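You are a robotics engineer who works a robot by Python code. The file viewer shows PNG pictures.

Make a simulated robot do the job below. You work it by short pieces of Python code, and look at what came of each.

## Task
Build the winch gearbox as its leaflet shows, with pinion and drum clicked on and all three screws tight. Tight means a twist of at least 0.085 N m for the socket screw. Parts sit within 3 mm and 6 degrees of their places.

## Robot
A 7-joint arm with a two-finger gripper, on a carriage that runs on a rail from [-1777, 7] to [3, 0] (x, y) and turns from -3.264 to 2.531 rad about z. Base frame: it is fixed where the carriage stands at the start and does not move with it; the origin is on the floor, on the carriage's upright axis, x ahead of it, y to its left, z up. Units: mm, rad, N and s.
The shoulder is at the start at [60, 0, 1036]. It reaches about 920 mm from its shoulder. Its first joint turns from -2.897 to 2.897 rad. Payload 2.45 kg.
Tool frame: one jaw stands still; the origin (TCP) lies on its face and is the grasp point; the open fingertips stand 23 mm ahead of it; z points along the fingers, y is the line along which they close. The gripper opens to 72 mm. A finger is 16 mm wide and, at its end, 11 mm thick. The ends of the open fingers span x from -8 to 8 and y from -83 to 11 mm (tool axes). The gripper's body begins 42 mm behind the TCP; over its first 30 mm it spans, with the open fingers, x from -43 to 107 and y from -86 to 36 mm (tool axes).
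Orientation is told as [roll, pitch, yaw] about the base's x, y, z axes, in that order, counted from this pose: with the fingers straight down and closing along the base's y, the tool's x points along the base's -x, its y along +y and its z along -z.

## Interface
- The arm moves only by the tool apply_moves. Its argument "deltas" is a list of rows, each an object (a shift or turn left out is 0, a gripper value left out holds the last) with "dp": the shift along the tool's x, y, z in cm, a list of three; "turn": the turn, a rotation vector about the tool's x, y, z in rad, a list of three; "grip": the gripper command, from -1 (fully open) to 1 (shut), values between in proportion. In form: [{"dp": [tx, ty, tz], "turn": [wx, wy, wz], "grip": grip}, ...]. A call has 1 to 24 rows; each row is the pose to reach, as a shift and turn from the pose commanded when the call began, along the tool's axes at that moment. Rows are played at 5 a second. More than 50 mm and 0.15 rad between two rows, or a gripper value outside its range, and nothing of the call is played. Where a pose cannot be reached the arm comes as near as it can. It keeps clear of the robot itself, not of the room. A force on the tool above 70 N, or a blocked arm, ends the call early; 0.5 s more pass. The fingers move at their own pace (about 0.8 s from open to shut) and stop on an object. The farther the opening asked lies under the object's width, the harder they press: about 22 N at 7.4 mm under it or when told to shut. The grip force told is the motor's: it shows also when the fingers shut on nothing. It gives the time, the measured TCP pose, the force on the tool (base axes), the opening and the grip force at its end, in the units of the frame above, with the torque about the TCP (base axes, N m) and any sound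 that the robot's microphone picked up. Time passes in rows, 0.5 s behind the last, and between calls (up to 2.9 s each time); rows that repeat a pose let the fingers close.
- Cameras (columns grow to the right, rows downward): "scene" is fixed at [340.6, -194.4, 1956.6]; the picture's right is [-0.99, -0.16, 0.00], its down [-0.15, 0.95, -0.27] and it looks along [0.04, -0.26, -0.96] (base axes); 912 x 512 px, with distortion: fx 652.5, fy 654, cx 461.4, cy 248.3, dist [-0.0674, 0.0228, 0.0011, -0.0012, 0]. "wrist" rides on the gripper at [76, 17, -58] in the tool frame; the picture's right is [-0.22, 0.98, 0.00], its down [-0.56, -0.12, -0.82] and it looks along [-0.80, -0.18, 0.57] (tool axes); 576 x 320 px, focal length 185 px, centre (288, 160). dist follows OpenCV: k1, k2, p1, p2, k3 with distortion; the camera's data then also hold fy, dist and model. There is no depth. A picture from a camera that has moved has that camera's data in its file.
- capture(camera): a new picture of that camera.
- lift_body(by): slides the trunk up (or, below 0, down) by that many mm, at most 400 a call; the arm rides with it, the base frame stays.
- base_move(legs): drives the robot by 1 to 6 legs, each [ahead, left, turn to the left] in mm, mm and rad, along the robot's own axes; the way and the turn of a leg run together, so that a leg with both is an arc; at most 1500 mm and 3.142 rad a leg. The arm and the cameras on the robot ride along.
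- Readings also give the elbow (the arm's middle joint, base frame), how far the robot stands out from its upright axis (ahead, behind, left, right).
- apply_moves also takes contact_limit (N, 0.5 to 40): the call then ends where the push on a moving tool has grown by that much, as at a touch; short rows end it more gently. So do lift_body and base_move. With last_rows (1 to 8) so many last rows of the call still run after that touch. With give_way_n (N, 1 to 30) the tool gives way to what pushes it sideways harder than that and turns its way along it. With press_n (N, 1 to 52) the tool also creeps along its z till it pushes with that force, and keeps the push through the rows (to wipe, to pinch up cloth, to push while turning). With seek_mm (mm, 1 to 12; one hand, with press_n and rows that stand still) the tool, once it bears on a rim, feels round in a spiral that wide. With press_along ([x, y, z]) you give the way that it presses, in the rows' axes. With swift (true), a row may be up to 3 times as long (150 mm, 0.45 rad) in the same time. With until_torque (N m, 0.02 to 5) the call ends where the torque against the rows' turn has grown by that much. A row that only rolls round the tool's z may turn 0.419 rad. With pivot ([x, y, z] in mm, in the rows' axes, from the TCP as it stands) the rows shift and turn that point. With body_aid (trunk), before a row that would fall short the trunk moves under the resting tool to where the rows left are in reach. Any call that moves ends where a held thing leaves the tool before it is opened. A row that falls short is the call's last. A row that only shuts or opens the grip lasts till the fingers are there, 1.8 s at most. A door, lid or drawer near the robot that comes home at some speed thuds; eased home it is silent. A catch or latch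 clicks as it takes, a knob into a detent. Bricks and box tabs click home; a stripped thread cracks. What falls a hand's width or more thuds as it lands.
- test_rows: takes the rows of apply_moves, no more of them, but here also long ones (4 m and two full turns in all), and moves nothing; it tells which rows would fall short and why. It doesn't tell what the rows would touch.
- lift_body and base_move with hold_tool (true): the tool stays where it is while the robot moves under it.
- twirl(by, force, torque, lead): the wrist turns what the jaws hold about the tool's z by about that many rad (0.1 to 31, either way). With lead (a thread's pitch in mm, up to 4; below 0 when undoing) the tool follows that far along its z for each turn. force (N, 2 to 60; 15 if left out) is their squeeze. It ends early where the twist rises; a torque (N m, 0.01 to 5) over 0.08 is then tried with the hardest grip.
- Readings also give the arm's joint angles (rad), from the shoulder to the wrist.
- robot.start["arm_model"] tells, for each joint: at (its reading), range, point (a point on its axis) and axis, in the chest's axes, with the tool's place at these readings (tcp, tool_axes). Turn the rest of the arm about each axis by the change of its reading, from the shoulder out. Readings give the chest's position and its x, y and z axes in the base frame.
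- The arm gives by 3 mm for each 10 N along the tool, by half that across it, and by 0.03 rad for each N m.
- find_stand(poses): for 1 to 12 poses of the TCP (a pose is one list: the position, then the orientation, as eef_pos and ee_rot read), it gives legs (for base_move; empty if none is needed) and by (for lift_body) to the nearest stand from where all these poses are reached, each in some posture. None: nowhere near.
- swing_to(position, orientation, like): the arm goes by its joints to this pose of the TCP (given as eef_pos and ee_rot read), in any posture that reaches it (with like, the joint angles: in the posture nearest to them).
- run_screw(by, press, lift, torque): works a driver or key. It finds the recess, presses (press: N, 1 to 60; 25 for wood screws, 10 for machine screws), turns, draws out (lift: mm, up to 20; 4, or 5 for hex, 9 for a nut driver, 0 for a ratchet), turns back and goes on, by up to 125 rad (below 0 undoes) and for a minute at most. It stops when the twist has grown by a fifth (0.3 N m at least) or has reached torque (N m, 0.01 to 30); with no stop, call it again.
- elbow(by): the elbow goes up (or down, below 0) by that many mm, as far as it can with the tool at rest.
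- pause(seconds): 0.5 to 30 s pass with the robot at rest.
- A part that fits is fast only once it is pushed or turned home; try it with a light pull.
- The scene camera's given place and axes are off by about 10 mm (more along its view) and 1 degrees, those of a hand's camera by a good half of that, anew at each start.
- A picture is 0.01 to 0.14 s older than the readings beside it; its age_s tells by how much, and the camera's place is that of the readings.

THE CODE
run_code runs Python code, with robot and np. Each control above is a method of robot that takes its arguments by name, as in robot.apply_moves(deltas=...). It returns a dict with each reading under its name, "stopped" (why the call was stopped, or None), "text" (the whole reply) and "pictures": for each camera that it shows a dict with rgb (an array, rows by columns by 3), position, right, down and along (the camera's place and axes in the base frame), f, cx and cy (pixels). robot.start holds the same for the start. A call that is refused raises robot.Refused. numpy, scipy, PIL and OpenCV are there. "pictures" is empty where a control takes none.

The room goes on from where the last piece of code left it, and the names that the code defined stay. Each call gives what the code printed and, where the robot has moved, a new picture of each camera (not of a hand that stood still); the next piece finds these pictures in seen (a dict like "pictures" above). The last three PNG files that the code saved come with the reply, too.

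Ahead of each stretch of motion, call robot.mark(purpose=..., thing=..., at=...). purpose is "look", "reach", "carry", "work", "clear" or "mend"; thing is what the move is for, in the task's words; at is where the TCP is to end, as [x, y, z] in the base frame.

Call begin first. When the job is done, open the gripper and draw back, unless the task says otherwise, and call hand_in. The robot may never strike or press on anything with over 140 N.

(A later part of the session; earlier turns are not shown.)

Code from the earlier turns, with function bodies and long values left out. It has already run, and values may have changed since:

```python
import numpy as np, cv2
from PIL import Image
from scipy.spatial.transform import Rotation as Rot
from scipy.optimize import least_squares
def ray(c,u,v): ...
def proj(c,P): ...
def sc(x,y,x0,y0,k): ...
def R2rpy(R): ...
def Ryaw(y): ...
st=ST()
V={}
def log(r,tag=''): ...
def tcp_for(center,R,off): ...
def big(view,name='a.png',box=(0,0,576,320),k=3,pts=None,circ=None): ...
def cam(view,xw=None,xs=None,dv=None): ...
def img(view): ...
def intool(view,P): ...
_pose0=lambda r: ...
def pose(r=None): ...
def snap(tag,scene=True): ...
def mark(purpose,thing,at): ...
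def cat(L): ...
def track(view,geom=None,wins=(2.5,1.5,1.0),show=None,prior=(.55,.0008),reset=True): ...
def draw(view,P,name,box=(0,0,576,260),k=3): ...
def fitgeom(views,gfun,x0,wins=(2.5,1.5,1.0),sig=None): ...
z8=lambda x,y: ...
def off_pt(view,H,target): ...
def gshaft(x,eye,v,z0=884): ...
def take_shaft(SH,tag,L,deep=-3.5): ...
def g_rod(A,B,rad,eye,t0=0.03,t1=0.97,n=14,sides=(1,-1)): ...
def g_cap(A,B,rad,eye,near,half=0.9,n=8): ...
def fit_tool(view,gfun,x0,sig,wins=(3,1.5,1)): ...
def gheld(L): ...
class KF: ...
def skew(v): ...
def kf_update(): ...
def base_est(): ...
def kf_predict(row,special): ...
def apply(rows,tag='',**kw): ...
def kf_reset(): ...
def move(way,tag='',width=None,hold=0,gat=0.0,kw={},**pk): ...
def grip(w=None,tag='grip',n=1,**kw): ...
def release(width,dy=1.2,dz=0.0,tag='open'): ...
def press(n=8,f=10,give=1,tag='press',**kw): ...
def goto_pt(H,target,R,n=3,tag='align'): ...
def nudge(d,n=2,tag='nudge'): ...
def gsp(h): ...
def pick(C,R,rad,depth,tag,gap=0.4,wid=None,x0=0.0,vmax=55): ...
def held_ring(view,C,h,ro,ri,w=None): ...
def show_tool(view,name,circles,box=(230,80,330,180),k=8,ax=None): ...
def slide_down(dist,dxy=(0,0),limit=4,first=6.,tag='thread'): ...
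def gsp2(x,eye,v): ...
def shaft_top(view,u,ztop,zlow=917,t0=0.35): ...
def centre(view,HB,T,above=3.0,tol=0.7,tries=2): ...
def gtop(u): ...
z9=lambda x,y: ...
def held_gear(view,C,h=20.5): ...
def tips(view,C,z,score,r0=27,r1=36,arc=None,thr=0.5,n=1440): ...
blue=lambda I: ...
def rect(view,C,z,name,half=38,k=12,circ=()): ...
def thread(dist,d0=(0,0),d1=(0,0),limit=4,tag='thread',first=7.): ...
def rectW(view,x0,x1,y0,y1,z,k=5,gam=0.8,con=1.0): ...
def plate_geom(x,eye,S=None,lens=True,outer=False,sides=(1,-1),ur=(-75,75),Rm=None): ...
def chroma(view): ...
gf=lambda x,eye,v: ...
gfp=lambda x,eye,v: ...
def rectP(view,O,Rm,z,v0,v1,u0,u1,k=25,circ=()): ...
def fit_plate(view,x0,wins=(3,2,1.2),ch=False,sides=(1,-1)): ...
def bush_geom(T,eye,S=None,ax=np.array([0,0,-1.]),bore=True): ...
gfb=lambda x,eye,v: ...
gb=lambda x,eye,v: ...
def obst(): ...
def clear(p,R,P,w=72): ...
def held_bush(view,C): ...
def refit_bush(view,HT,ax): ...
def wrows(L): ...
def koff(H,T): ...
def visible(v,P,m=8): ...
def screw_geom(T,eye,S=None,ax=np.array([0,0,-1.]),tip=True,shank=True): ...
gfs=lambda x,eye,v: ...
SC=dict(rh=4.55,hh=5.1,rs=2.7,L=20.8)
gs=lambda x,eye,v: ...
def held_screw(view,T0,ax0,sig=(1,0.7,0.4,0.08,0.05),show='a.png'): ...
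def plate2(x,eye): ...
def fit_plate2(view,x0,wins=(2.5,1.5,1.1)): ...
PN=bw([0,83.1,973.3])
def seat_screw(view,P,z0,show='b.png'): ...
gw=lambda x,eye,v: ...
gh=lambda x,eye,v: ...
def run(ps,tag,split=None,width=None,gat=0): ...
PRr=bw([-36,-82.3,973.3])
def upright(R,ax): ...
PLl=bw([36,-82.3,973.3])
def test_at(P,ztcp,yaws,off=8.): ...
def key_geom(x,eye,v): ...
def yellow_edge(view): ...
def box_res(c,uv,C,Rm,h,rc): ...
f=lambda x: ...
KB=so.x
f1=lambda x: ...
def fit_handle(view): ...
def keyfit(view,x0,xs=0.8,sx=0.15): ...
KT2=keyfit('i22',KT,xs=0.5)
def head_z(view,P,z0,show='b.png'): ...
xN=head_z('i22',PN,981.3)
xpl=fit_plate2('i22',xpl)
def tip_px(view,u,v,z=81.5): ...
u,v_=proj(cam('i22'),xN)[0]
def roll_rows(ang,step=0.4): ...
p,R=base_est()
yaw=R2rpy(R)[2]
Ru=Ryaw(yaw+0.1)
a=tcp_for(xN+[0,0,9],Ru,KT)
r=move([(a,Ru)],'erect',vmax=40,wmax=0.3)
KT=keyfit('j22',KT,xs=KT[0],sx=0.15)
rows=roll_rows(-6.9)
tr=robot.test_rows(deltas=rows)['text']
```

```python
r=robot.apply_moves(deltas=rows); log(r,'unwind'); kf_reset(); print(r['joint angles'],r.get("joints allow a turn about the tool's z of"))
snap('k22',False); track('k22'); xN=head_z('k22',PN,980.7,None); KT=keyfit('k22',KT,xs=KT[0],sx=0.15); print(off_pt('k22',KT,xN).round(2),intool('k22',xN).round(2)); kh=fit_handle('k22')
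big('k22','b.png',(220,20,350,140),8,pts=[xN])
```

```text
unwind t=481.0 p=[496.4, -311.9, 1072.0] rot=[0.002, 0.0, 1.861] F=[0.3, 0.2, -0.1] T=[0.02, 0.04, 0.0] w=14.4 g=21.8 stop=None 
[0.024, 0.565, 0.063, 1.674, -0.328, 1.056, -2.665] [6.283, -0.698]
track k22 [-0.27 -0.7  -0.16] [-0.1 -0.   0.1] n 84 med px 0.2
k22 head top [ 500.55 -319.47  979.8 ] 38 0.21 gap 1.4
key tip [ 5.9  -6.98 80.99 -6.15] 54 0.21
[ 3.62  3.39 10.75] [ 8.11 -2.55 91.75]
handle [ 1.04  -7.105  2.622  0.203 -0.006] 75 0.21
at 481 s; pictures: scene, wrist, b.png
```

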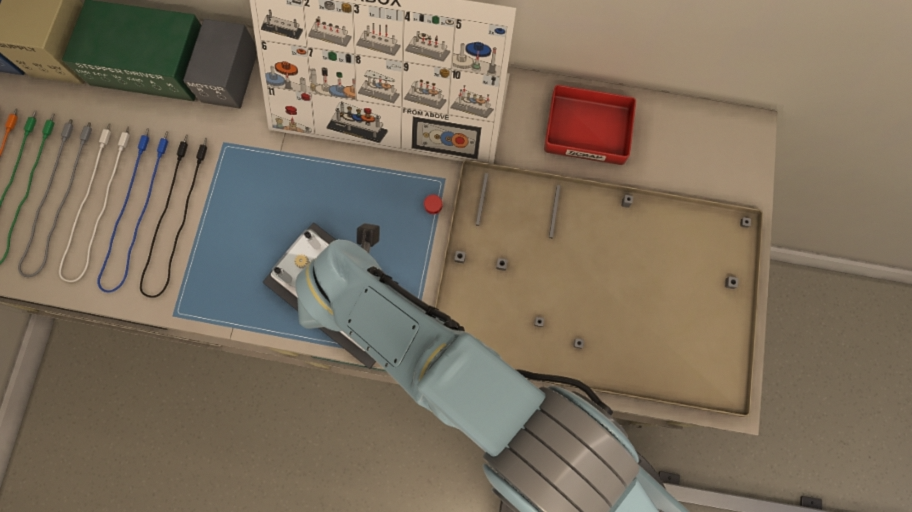

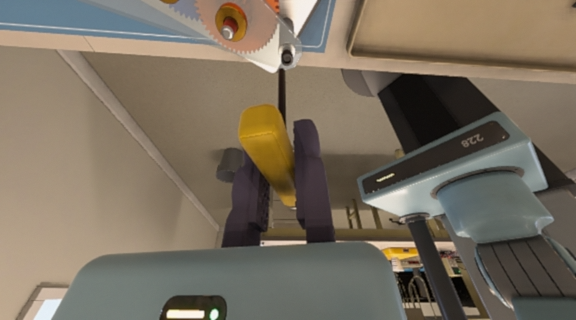

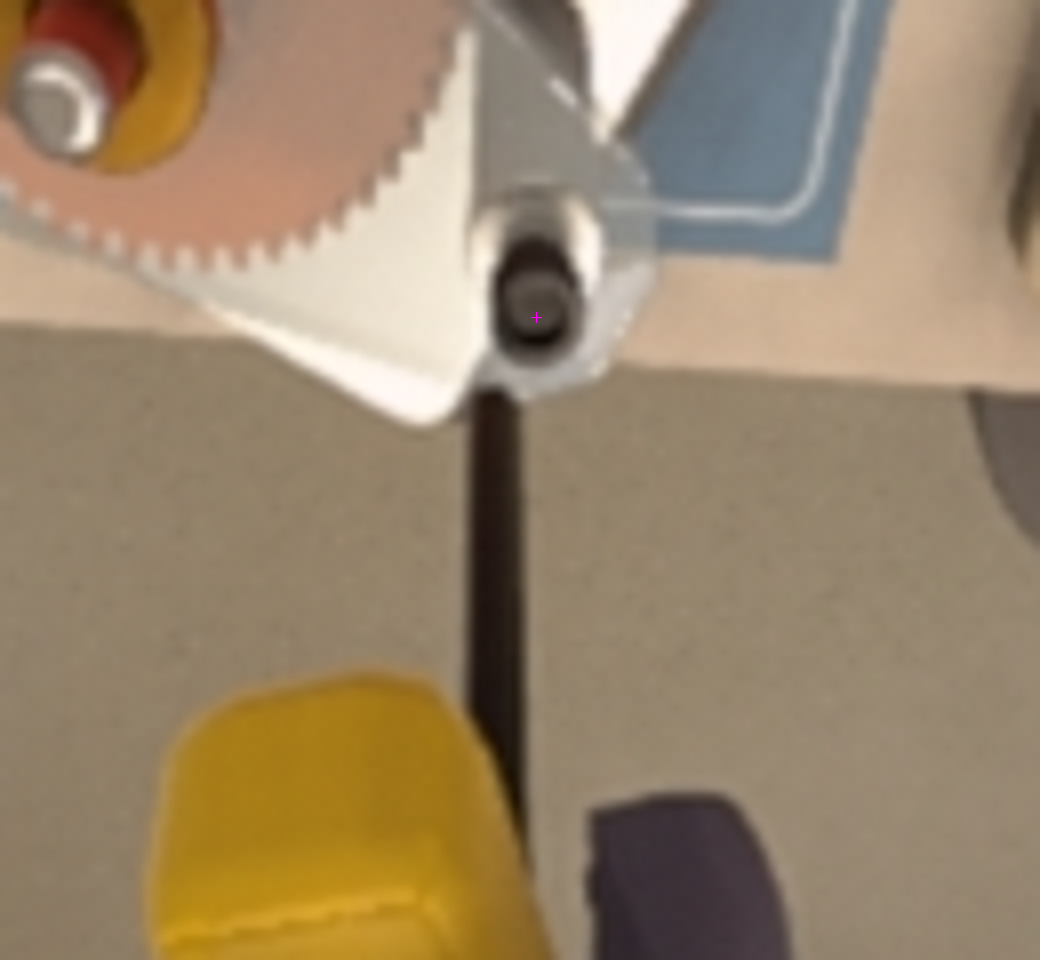

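```python
def key_edges(view):
    I=img(view).astype(float); s=(I[...,0]+I[...,1])/2-I[...,2]; s=s/(I[...,0]+30)
    return s
A=img('h22'); B=img('k22'); C=img('g22')
def up(I): return np.array(Image.fromarray(I[55:215,228:318]).resize((90*6,160*6),Image.BICUBIC))
a_,b_=up(A),up(B)
def outline(I):
    J=I.astype(float); s=(np.minimum(J[...,0],J[...,1]*1.35)-J[...,2])/(J[...,0]+25); m=((s>0.52)&(J[...,1]>0.55*J[...,0])).astype(np.uint8)
    return cv2.findContours(m,cv2.RETR_EXTERNAL,cv2.CHAIN_APPROX_NONE)[0]
o=b_.copy(); cv2.drawContours(o,[max(outline(a_),key=len)],-1,(255,0,255),1)
Image.fromarray(np.hstack([a_,o])).save('a.png')
def key_res(x,uv,tip_uv,Lk):
    Rm=Rot.from_rotvec([x[4],x[3],x[5]]).as_matrix(); T=cam('T'); C=np.array(x[:3])
    r1=box_res(T,uv,C,Rm,KB[4:7],KB[7]); tp=C+Rm@[2.1,0.5,Lk]
    return np.r_[r1,(proj(T,tp)[0]-tip_uv)*2.0,(x[1]+7.4)*0.6,x[4]*30,x[5]*30]
def clean(uv): return uv[~((uv[:,1]<106)&(uv[:,0]>262))]
for v,tuv in [('h22',sc(424,432,240,30,10)),('k22',sc(494,387,220,20,8))]:
    uv=clean(yellow_edge(v)); s=least_squares(lambda x:key_res(x,uv,np.array(tuv),84.5),[0,-7.5,-2,0,0,0],loss='cauchy',f_scale=0.3,x_scale=[1,1,1,.02,.02,.02]); x=s.x
    print(v,x.round(3),'tip',(x[:3]+Rot.from_rotvec([x[4],x[3],x[5]]).as_matrix()@[0,0,84.5]).round(2),np.median(np.abs(s.fun)).round(2))
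```

```text
h22 [ 0.944 -6.442 -2.067  0.006  0.015 -0.008] tip [ 1.45 -7.73 82.42] 0.11
k22 [ 0.607 -7.233 -1.532  0.052  0.002 -0.   ] tip [ 5.02 -7.37 82.85] 0.14
at 481 s; pictures: a.png
```

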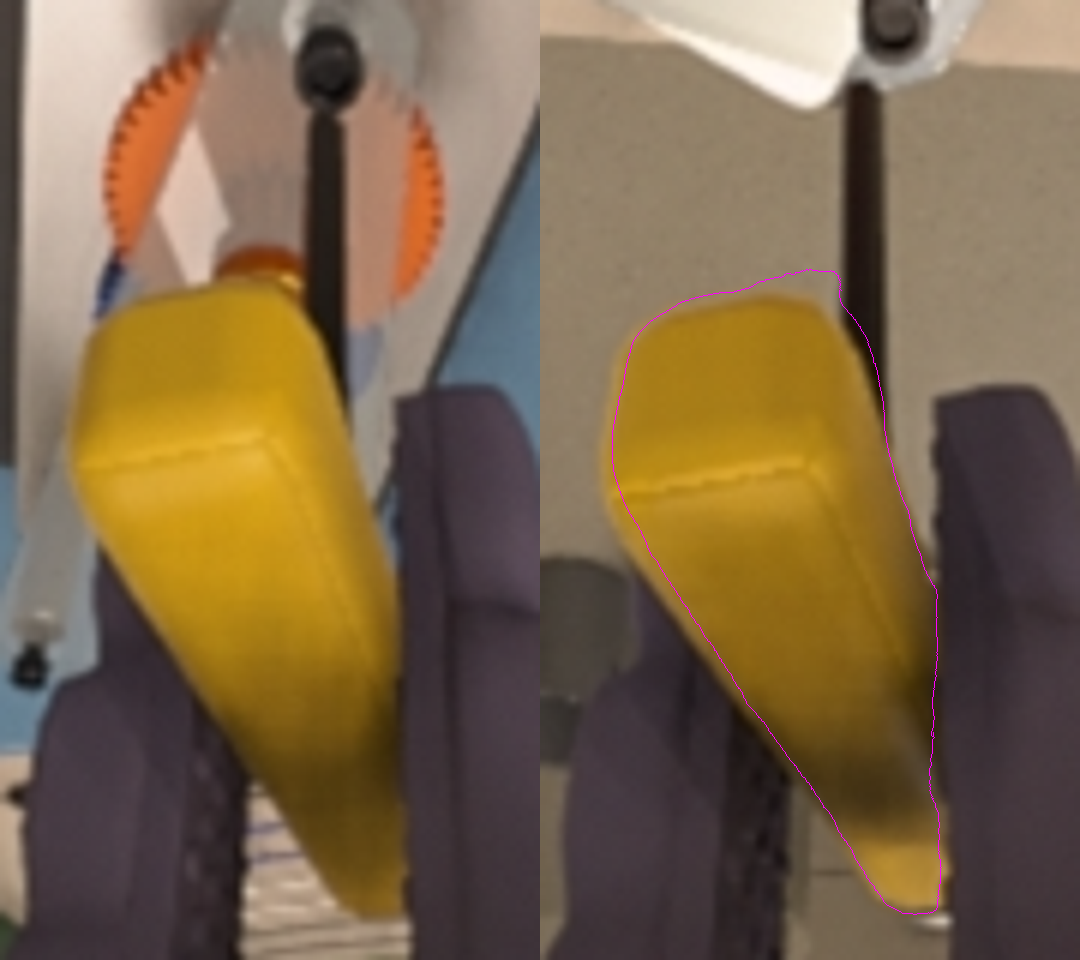

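```python
KT=np.array([5.0,-7.4,82.85]); xN=np.array([500.65,-319.4,980.4]); p,R=base_est(); hd=R.T@(xN-p)-KT; print(hd.round(2))
mark('mend','hex key',p+R@[hd[0]+4.4,hd[1],hd[2]-6])
x0=hd[0]-8.0; y0=hd[1]; z0=hd[2]+3.0
L=[(x0*0.6,y0*0.6,1),(x0,y0,4),(x0,y0,z0-2),(x0,y0,z0),(x0+2,y0,z0),(x0+4,y0,z0),(x0+6.1,y0,z0),(x0+6.1,y0,z0),(x0+4.8,y0,z0-3),(x0+5.2,y0,z0-7.5),(x0+9,y0,z0-9),(hd[0]+4.4,y0,z0-9)]
r=apply([{'dp':[float(q)/10 for q in d]} for d in L],'square',contact_limit=10)
snap('l22',False); track('l22'); big('l22','b.png',(220,20,350,140),8,pts=[xN]); print(intool('l22',xN).round(2))
```

```text
[3.08 4.73 8.3 ]
square t=483.8 p=[493.5, -319.6, 1070.1] rot=[0.002, 0.0, 1.857] F=[0.7, 0.9, -0.3] T=[0.02, 0.0, 0.0] w=14.4 g=22.2 stop=None 
track l22 [ 0.04 -0.49 -0.01] [-0.  -0.2  0.2] n 94 med px 0.23
[ 1.78 -7.48 89.48]
at 484 s; pictures: scene, wrist, b.png
```

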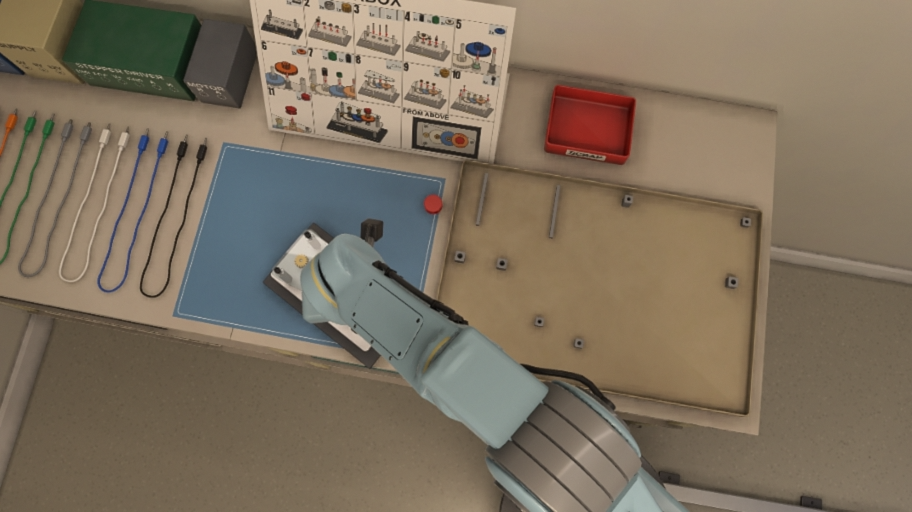

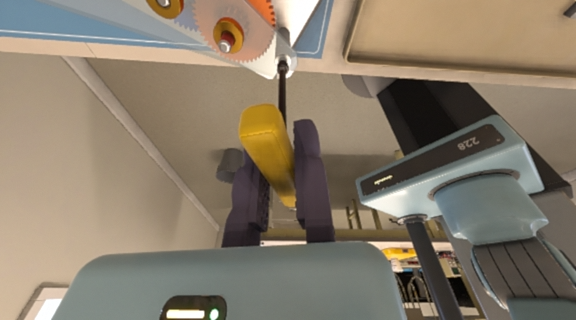

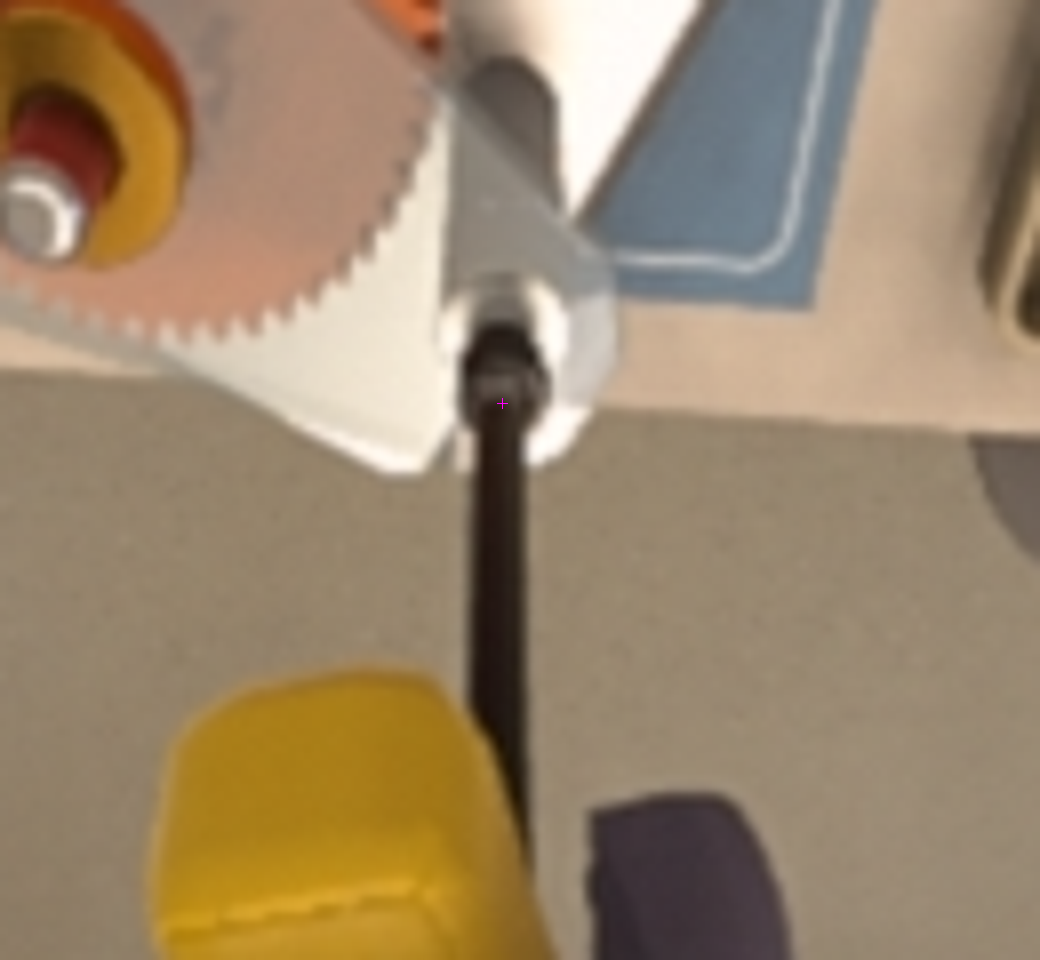

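```python
def key_pose(view,tuv):
    uv=clean(yellow_edge(view)); s=least_squares(lambda x:key_res(x,uv,np.array(tuv),84.5),[0,-7.5,-2,0.03,0,0],loss='cauchy',f_scale=0.3,x_scale=[1,1,1,.02,.02,.02]); x=s.x
    tip=x[:3]+Rot.from_rotvec([x[4],x[3],x[5]]).as_matrix()@[0,0,84.5]; print(view,x.round(3),'tip',tip.round(2),np.median(np.abs(s.fun)).round(2)); return tip
KT=key_pose('l22',sc(500,397,220,20,8))
k=koff(KT,xN); o=off_pt('l22',KT,xN); print(k.round(2),o.round(2))
d=-(0.7*k+0.3*o); d[2]+=5.5; mark('work','screw',tcp_for(xN-[0,0,5],pose()[1],KT)); nudge(d,n=1)
r=robot.run_screw(by=40,press=10,lift=5,torque=0.13); print(r['text']); st.r=r; kf_reset()
snap('m22'); track('m22'); xN=head_z('m22',PN,979.0,'a.png'); big('m22','b.png',(220,20,350,140),8)
```

```text
l22 [ 1.044 -6.988 -2.161  0.038  0.     0.005] tip [ 4.26 -6.99 82.28] 0.15
[ 0.46 -3.03  6.89] [ 0.24 -2.51  7.2 ]
nudge t=484.2 p=[492.4, -316.7, 1067.6] rot=[0.002, -0.002, 1.857] F=[0.2, 0.5, -0.2] T=[0.01, -0.04, -0.01] w=14.4 g=22.4 stop=None 
time: 546.8
eef_pos: [503.6, -317.2, 1066.7]
ee_rot: [0.106, -0.026, 0.226]
contact_force: [0.7, -0.6, 0.8]
mean force: [-0.08, 0.12, 2.79]
torque: [-0.01, 0.01, -0.03]
width: 14.4
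grip_force: 22.2
joint angles: [-0.059, 0.616, -0.11, 1.602, -0.136, 1.168, -1.264]
elbow: [277.7, -168.7, 1413.3]
trunk travel left (down, up): [-585.0, 5.0]
robot x, y, heading: [-0.6, 2.3, -0.584]
stands out: [672.0, 1733.0, 223.0, 1183.0]
chest position: [-1.8, 0.1, 1102.4]
chest axes: [[0.8369, -0.5473, 0.0], [0.5473, 0.8369, 0.0], [0.0, 0.0, 1.0]]
turned: 0.0
stopped: the bit has found no recess
track m22 [-0.03 -0.68 -0.58] [-0.1 -0.   0.8] n 178 med px 0.27
m22 head top [ 500.64 -318.96  980.43] 38 0.1 gap 2.03
at 547 s; pictures: scene, wrist, a.png, b.png
```

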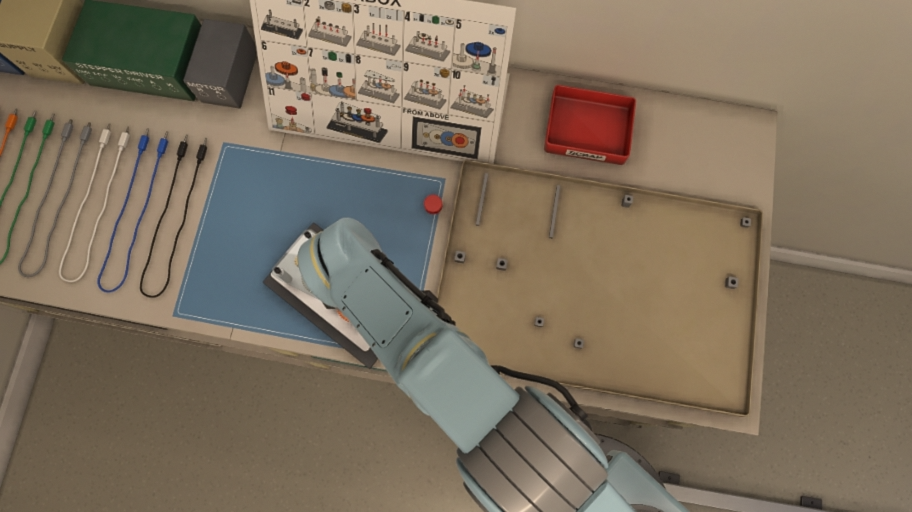

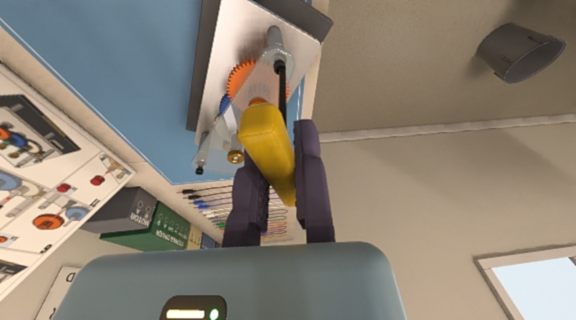

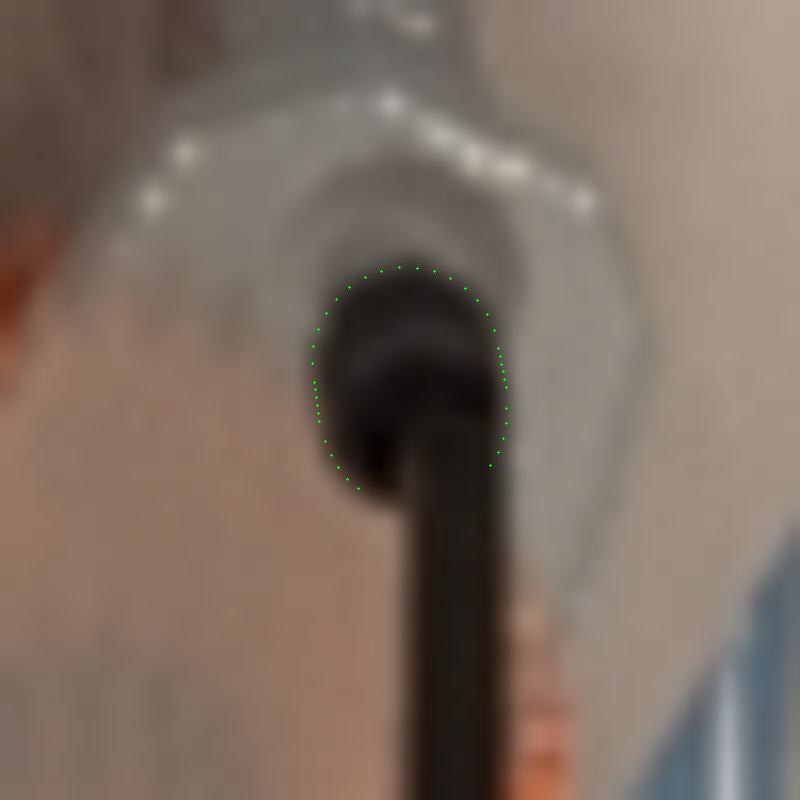

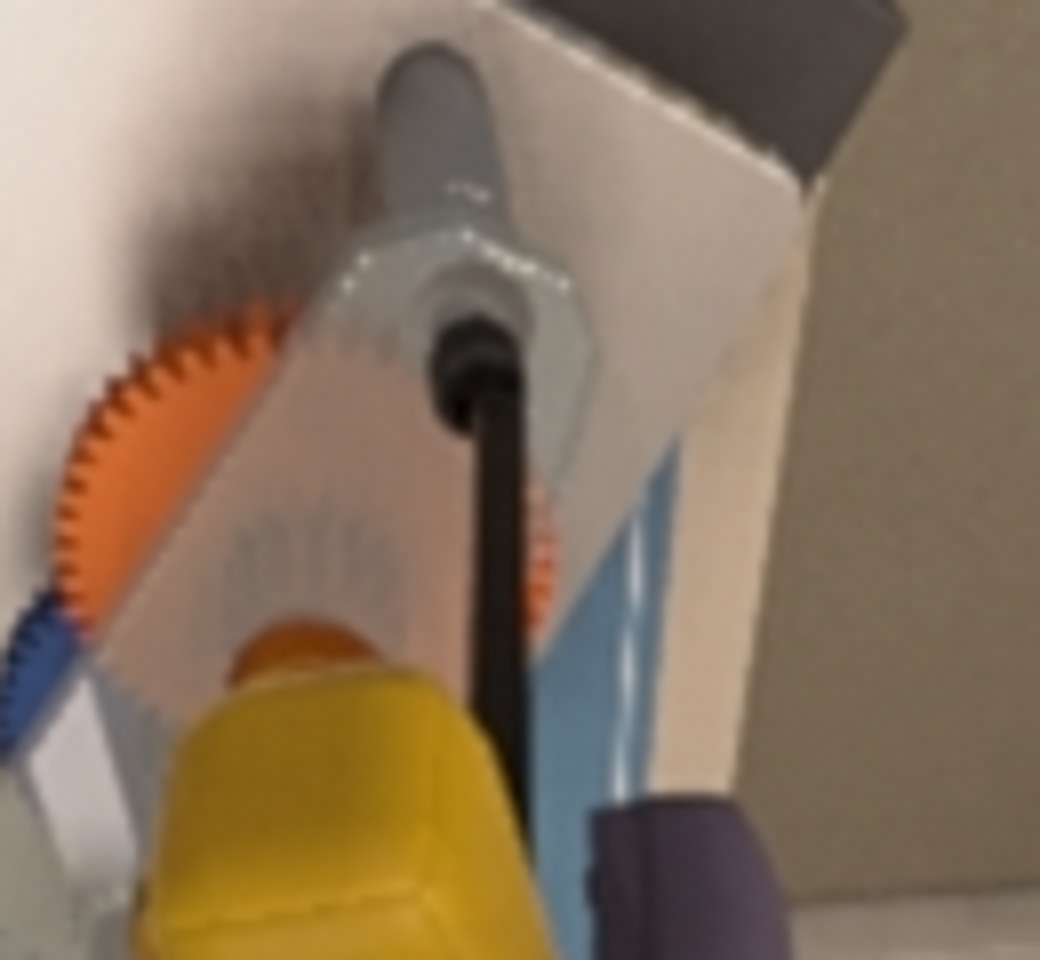

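```python
def key_pose(view,tuv):
    uv=clean(yellow_edge(view)); s=least_squares(lambda x:key_res(x,uv,np.array(tuv),84.5),[0,-7.5,-2,0.03,0,0],loss='cauchy',f_scale=0.3,x_scale=[1,1,1,.02,.02,.02]); x=s.x
    ax=Rot.from_rotvec([x[4],x[3],x[5]]).as_matrix()[:,2]; tip=x[:3]+84.5*ax; print(view,x.round(3),'tip',tip.round(2),np.median(np.abs(s.fun)).round(2)); return tip,ax
KA=np.array([0.04,0,1.]); KA/=np.linalg.norm(KA); KT=np.array([4.3,-7.05,82.4])
def key_R(yaw): return upright(Ryaw(yaw),KA)
xN=np.array([500.68,-319.35,980.4]); Rk=key_R(2.24); a=tcp_for(xN+[0,0,10],Rk,KT); p,R=base_est()
mark('mend','hex key',a)
r=move([(p+[0,0,4],R),(a,Rk)],'erect',vmax=100,wmax=0.7,blend=3); print(r['joint angles'],r.get("joints allow a turn about the tool's z of"))
snap('n22',False); track('n22'); head_z('n22',PN,980.4,None); big('n22','b.png',(250,40,320,110),14,pts=[xN]); print(intool('n22',xN).round(2))
```

```text
erect t=550.5 p=[494.8, -322.3, 1073.0] rot=[0.0, -0.042, 2.238] F=[0.7, -0.5, -1.0] T=[0.01, 0.0, -0.01] w=14.4 g=21.9 stop=None 
[0.257, 0.616, 0.38, 1.627, -0.557, 1.159, -2.93] [6.283, -0.349]
track n22 [ 0.06 -1.36 -0.47] [-0.3 -0.1  0.1] n 77 med px 0.28
n22 head top [ 500.84 -319.41  979.16] 38 0.32 gap 0.76
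[ 4.87 -7.64 92.38]
at 550 s; pictures: scene, wrist, b.png
```

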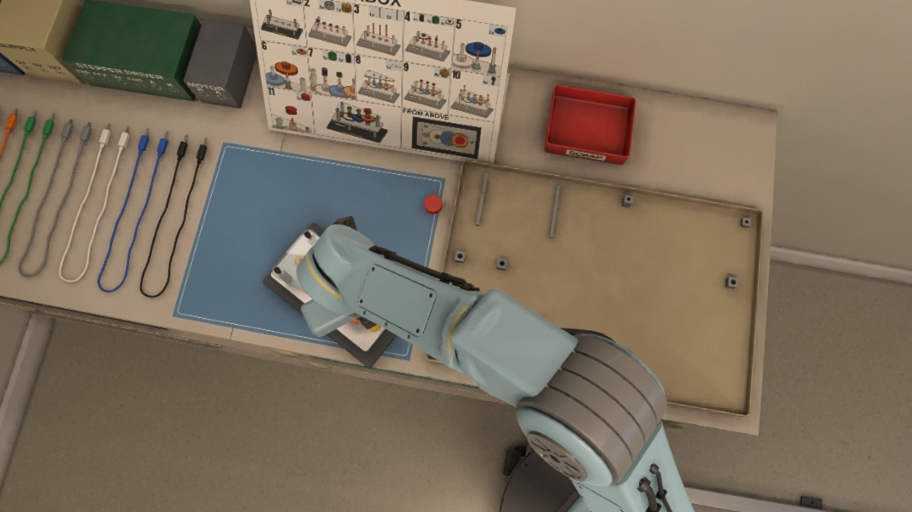

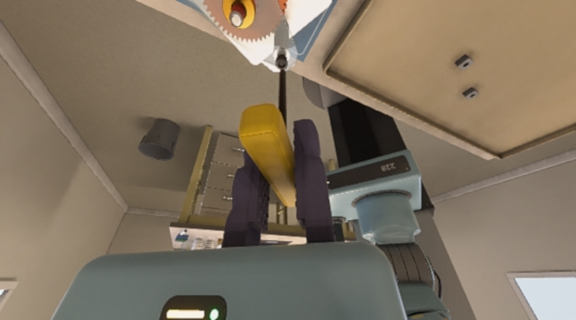

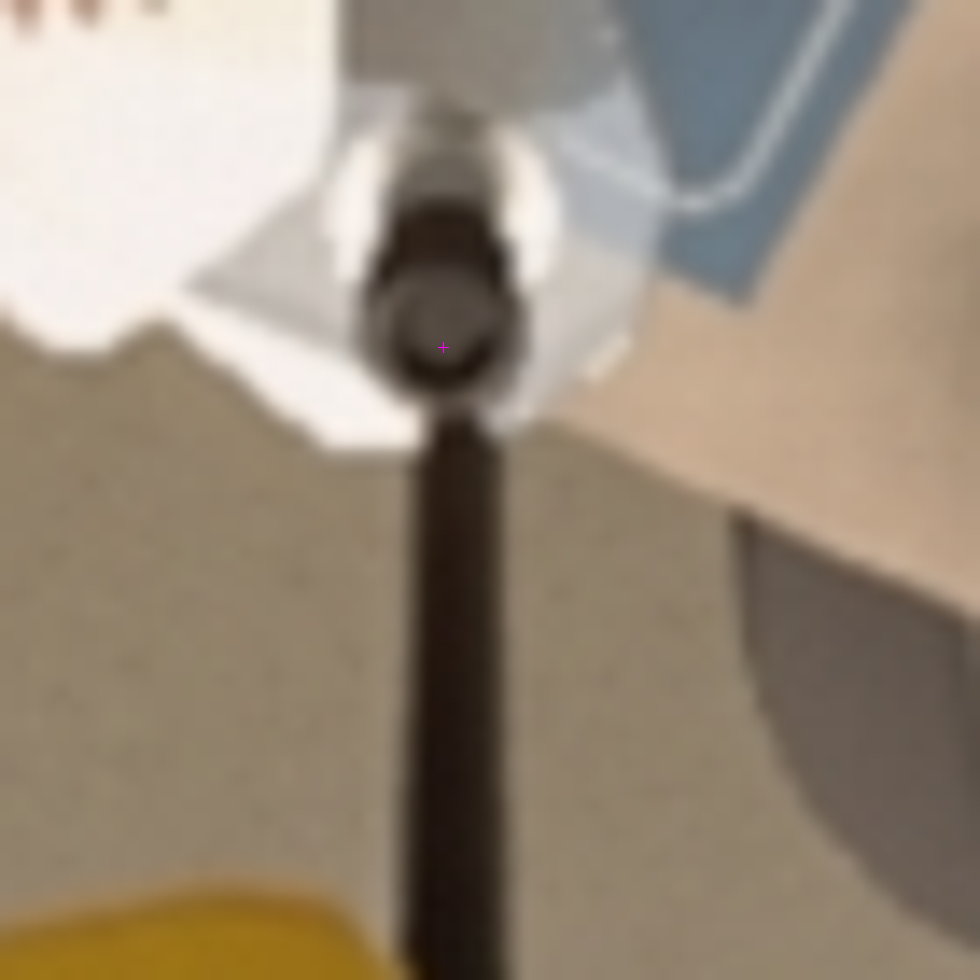

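```python
import inspect
snap('n23',False)
print(pose(), KT, KA, xN)
from PIL import Image
im=Image.fromarray(V['n23']['rgb']) if 'rgb' in V['n23'] else None
print(V['n23'].keys())
```

```text
(array([ 494.129, -321.941, 1073.378]), array([[ 0.618, -0.786, -0.027],
       [-0.785, -0.618,  0.033],
       [-0.043,  0.001, -0.999]])) [ 4.3  -7.05 82.4 ] [0.04  0.    0.999] [ 500.68 -319.35  980.4 ]
dict_keys(['w', 's', 'p', 'R', 'width', 'r'])
at 550 s; pictures: none, as the robot has not moved
```

```python
big('n23','a.png',(0,0,576,320),2)
big('n23','b.png',(220,40,340,160),8,pts=[xN])
print(st.r['text'])
```

```text
time: 550.5
eef_pos: [494.8, -322.3, 1073.0]
ee_rot: [0.0, -0.042, 2.238]
contact_force: [0.7, -0.5, -1.0]
torque: [0.01, 0.0, -0.01]
width: 14.4
grip_force: 21.9
joint angles: [0.257, 0.616, 0.38, 1.627, -0.557, 1.159, -2.93]
elbow: [238.1, -220.3, 1415.5]
joints allow a turn about the tool's z of: [6.283, -0.349]
trunk travel left (down, up): [-585.0, 5.0]
robot x, y, heading: [-0.6, 2.3, -0.584]
stands out: [691.0, 1733.0, 223.0, 1183.0]
chest position: [-1.8, 0.1, 1102.5]
chest axes: [[0.8369, -0.5473, 0.0001], [0.5473, 0.8369, 0.0], [0.0, 0.0001, 1.0]]
at 550 s; pictures: a.png, b.png
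```

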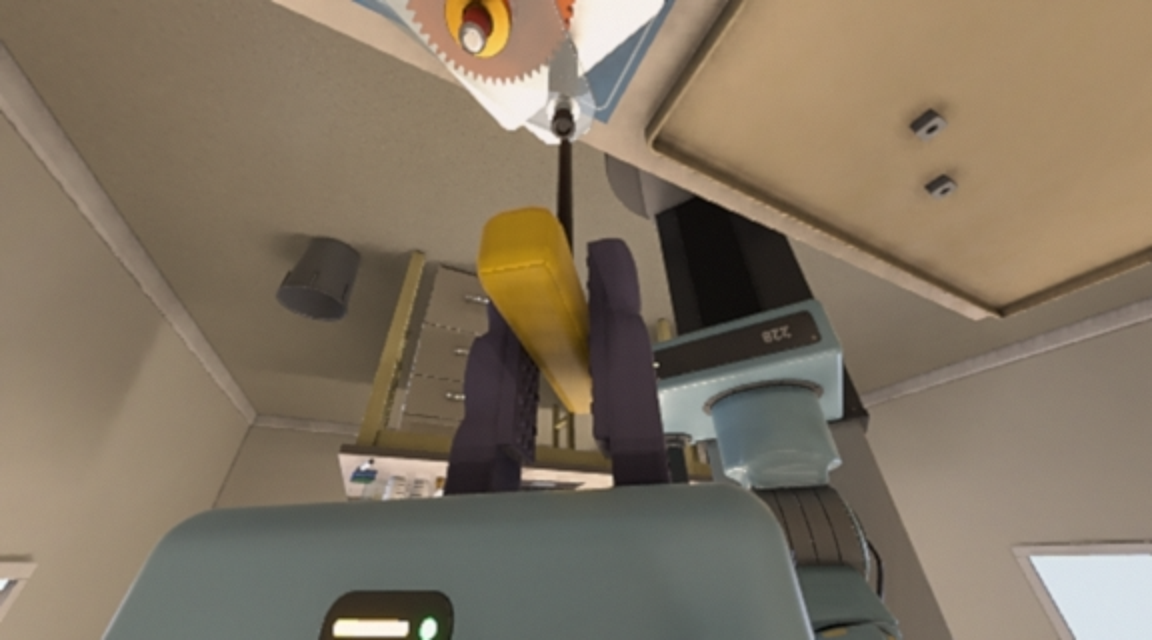

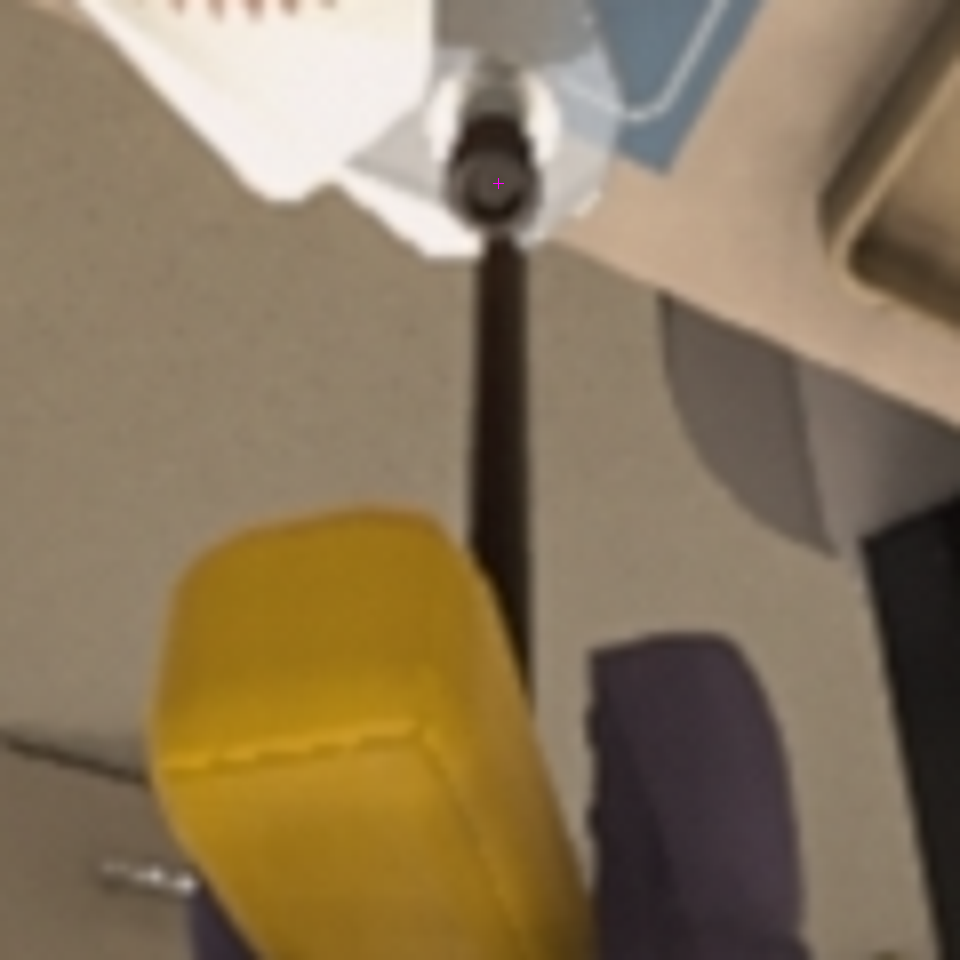

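```python
track('n23')
def tipw(r=None):
    p,R=_pose0(r or st.r); return p+R@KT
def axT(r=None):
    r=r or st.r; p,R=_pose0(r); F=np.array(r['contact_force'],float); T=np.array(r['torque'],float)
    return float((T-np.cross(R@KT/1000,F))@(R@KA))
o=0.7*koff(KT,xN)+0.3*off_pt('n23',KT,xN); print(o, koff(KT,xN), off_pt('n23',KT,xN), tipw())
mark('work','screw',pose()[0]-[o[0],o[1],o[2]+2.5])
L=[[-o[0]*0.7,-o[1]*0.7,-3],[-o[0],-o[1],-6.5],[-o[0],-o[1],-9],[-o[0],-o[1],-10.5],[-o[0],-o[1],-12],[-o[0],-o[1],-13.5],[-o[0],-o[1],-15]]
r=apply(wrows(L),'in',contact_limit=4); print(tipw(), tipw()-xN)
snap('n24',False); track('n24'); print(off_pt('n24',KT,xN))
big('n24','b.png',(250,40,320,110),12,pts=[xN])
```

```text
track n23 [ 0.09 -1.31 -0.48] [-0.3 -0.1  0.1] n 77 med px 0.3
[-0.411 -0.09   9.984] [-0.364 -0.043  9.987] [-0.52  -0.199  9.977] [ 500.232 -319.026  990.715]
in t=551.8 p=[496.4, -323.1, 1066.8] rot=[0.0, -0.042, 2.236] F=[-0.7, -1.1, 0.5] T=[0.04, 0.0, 0.0] w=14.4 g=21.8 stop=stopped in row 4: the force on the tool changed by as much as was asked; the commanded pose now lies on the row's line, as far along as the tool got stopped in row 4: the force on the tool changed by as much as was asked; the commanded pose now lies on the row's line, as far along as the tool got
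[ 501.786 -318.922  983.985] [1.106 0.428 3.585]
track n24 [-0.34 -1.18 -0.38] [-0.3  0.1  0.1] n 74 med px 0.29
[ 0.494 -0.039  2.951]
at 552 s; pictures: scene, wrist, b.png
```

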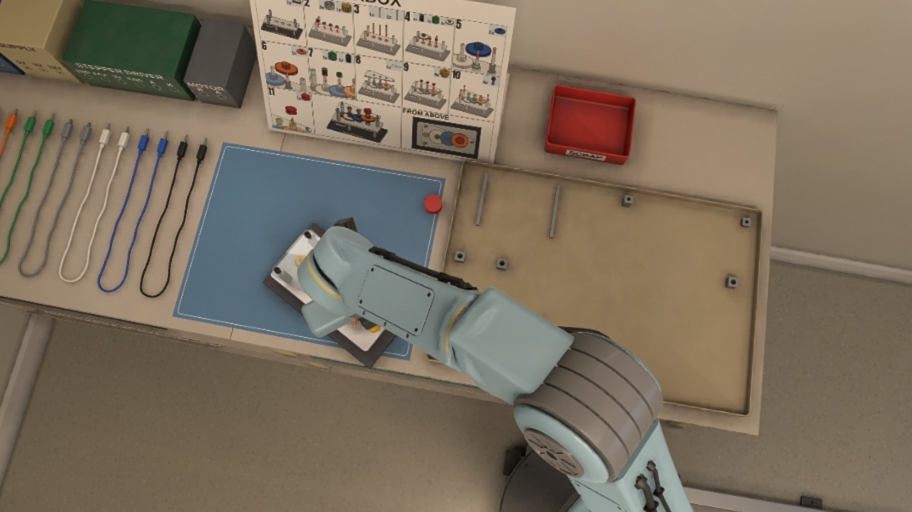

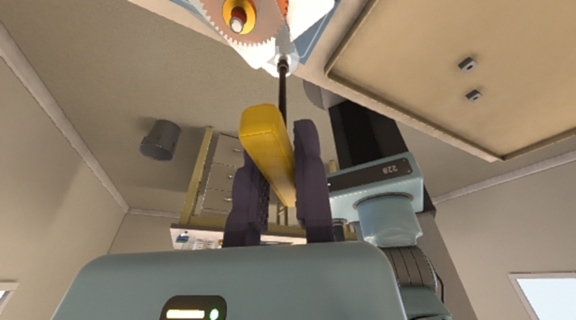

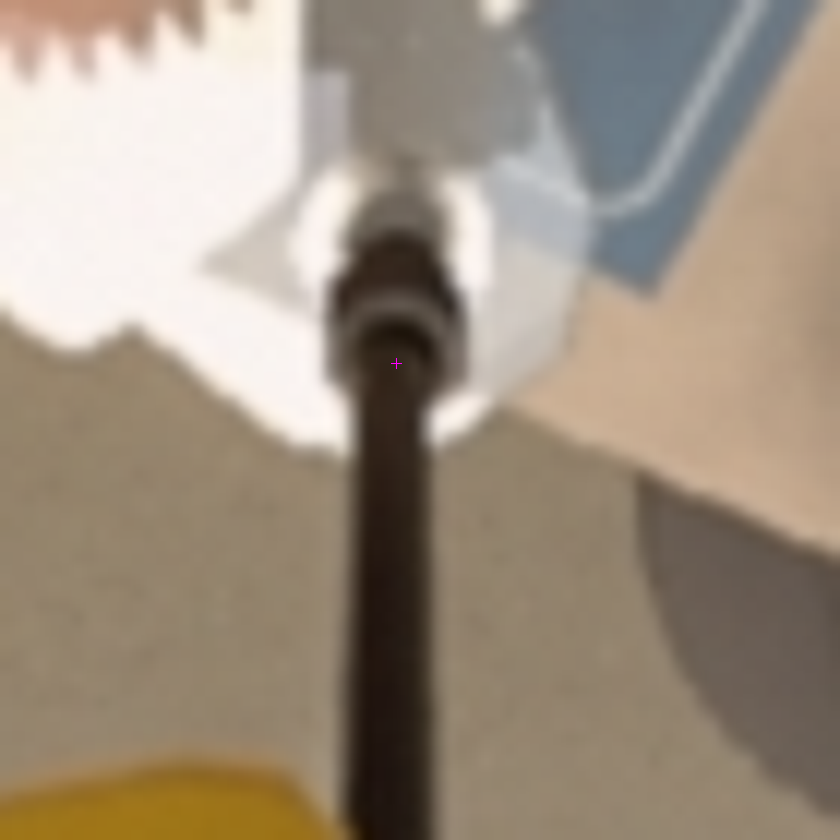

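```python
r=press(6,7,give=0,tag='enter',seek_mm=2.0,press_along=[float(q) for q in KA]); print(tipw()-xN, axT())
snap('n25',False); track('n25'); print(off_pt('n25',KT,xN))
big('n25','b.png',(250,40,320,110),12,pts=[xN])
```

```text
enter t=568.9 p=[493.8, -321.1, 1067.4] rot=[-0.002, -0.037, 2.224] F=[-0.5, -1.4, 6.8] T=[-0.02, -0.03, 0.0] w=14.4 g=22.0 stop=None mean force: [-0.01, -0.13, 6.46] | the tool went since the first touch: [-1.5, 1.2, -0.6]
[-0.919  1.191  3.765] -0.007141343705592126
track n25 [-0.2  -1.35 -0.48] [-0.3 -0.   0.1] n 78 med px 0.31
[-1.163  0.947  2.579]
at 569 s; pictures: scene, wrist, b.png
```

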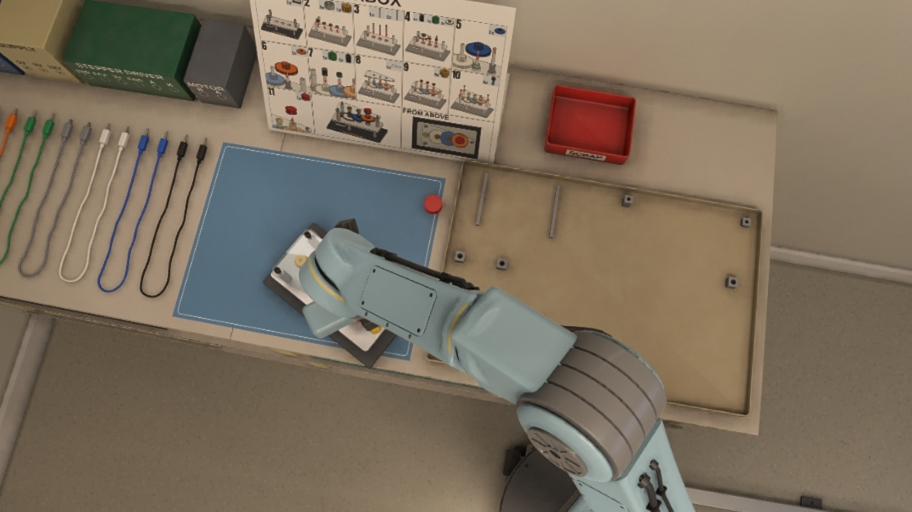

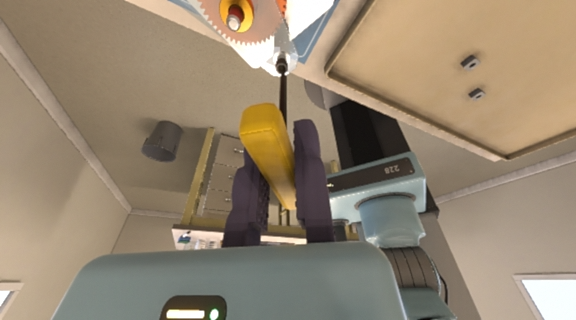

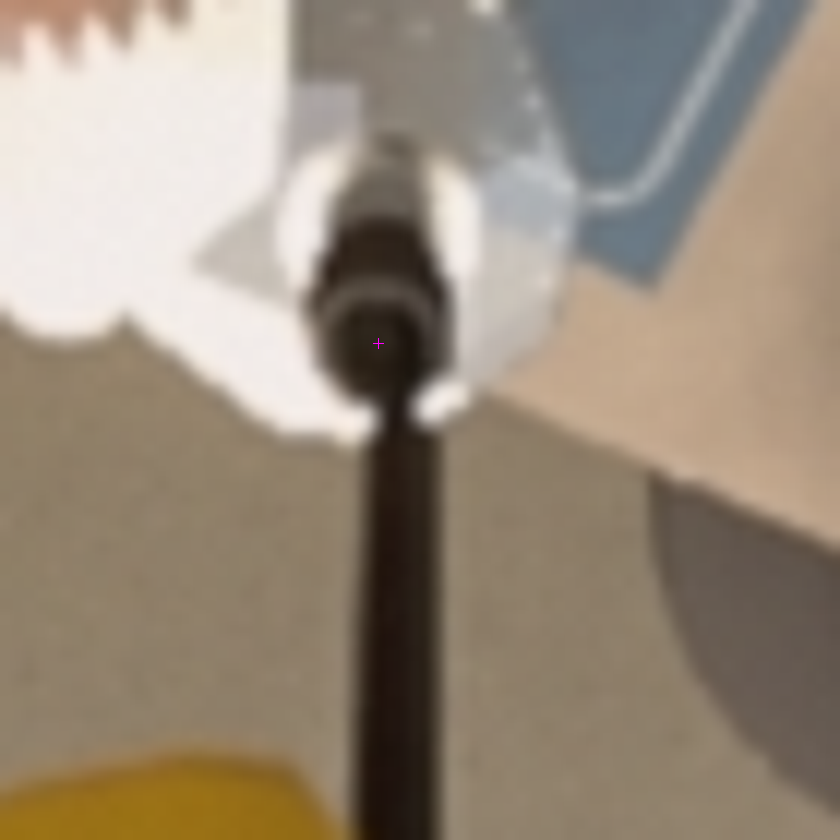

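```python
print(proj(cam('T'),KT))
for v in ['n22','n23','n24','n25']:
    print(v,intool(v,xN).round(2),proj(cam(v),xN).round(2))
print([k for k in V if k.startswith('n') or k.startswith('k')])
```

```text
[[281.926  71.72 ]]
n22 [ 4.87 -7.64 92.38] [[281.19  64.31]]
n23 [ 4.89 -7.59 92.36] [[281.25  64.28]]
n24 [ 4.09 -6.69 85.36] [[282.5   69.78]]
n25 [ 5.85 -7.39 84.92] [[281.04  68.09]]
['k19', 'k22', 'n22', 'n23', 'n24', 'n25']
at 569 s; pictures: none, as the robot has not moved
```

```python
def tiles(views,name,c=(282,68),half=12,k=20,cols=3,gam=0.5,marks=None):
    out=[]
    for v in views:
        M=np.array([[k,0,-(c[0]-half)*k],[0,k,-(c[1]-half)*k]],float)
        t=cv2.warpAffine(img(v),M,(2*half*k,2*half*k),flags=cv2.INTER_CUBIC); t=(255*np.clip((t/255.)**gam,0,1)).astype(np.uint8)
        cv2.putText(t,v,(3,14),0,0.5,(255,255,0),1)
        for q in (marks or []):
            cv2.drawMarker(t,(int((q[0]-c[0]+half)*k),int((q[1]-c[1]+half)*k)),(255,0,255),cv2.MARKER_CROSS,10,1)
        out.append(t)
    while len(out)%cols: out.append(0*out[0])
    Image.fromarray(np.vstack([np.hstack(out[i:i+cols]) for i in range(0,len(out),cols)])).save(name)
print(list(V.keys())[-24:])
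tiles([k for k in V if k[0]!='S'][-9:],'a.png',marks=[(281.93,71.72)])
```

```text
['g20', 'h20', 'h20b', 'i20', 'p21', 'q21', 'g21', 'h21', 'h21b', 'i21', 'i21b', 'p22', 'g22', 'h22', 'h22b', 'i22', 'j22', 'k22', 'l22', 'm22', 'n22', 'n23', 'n24', 'n25']
at 569 s; pictures: a.png
```

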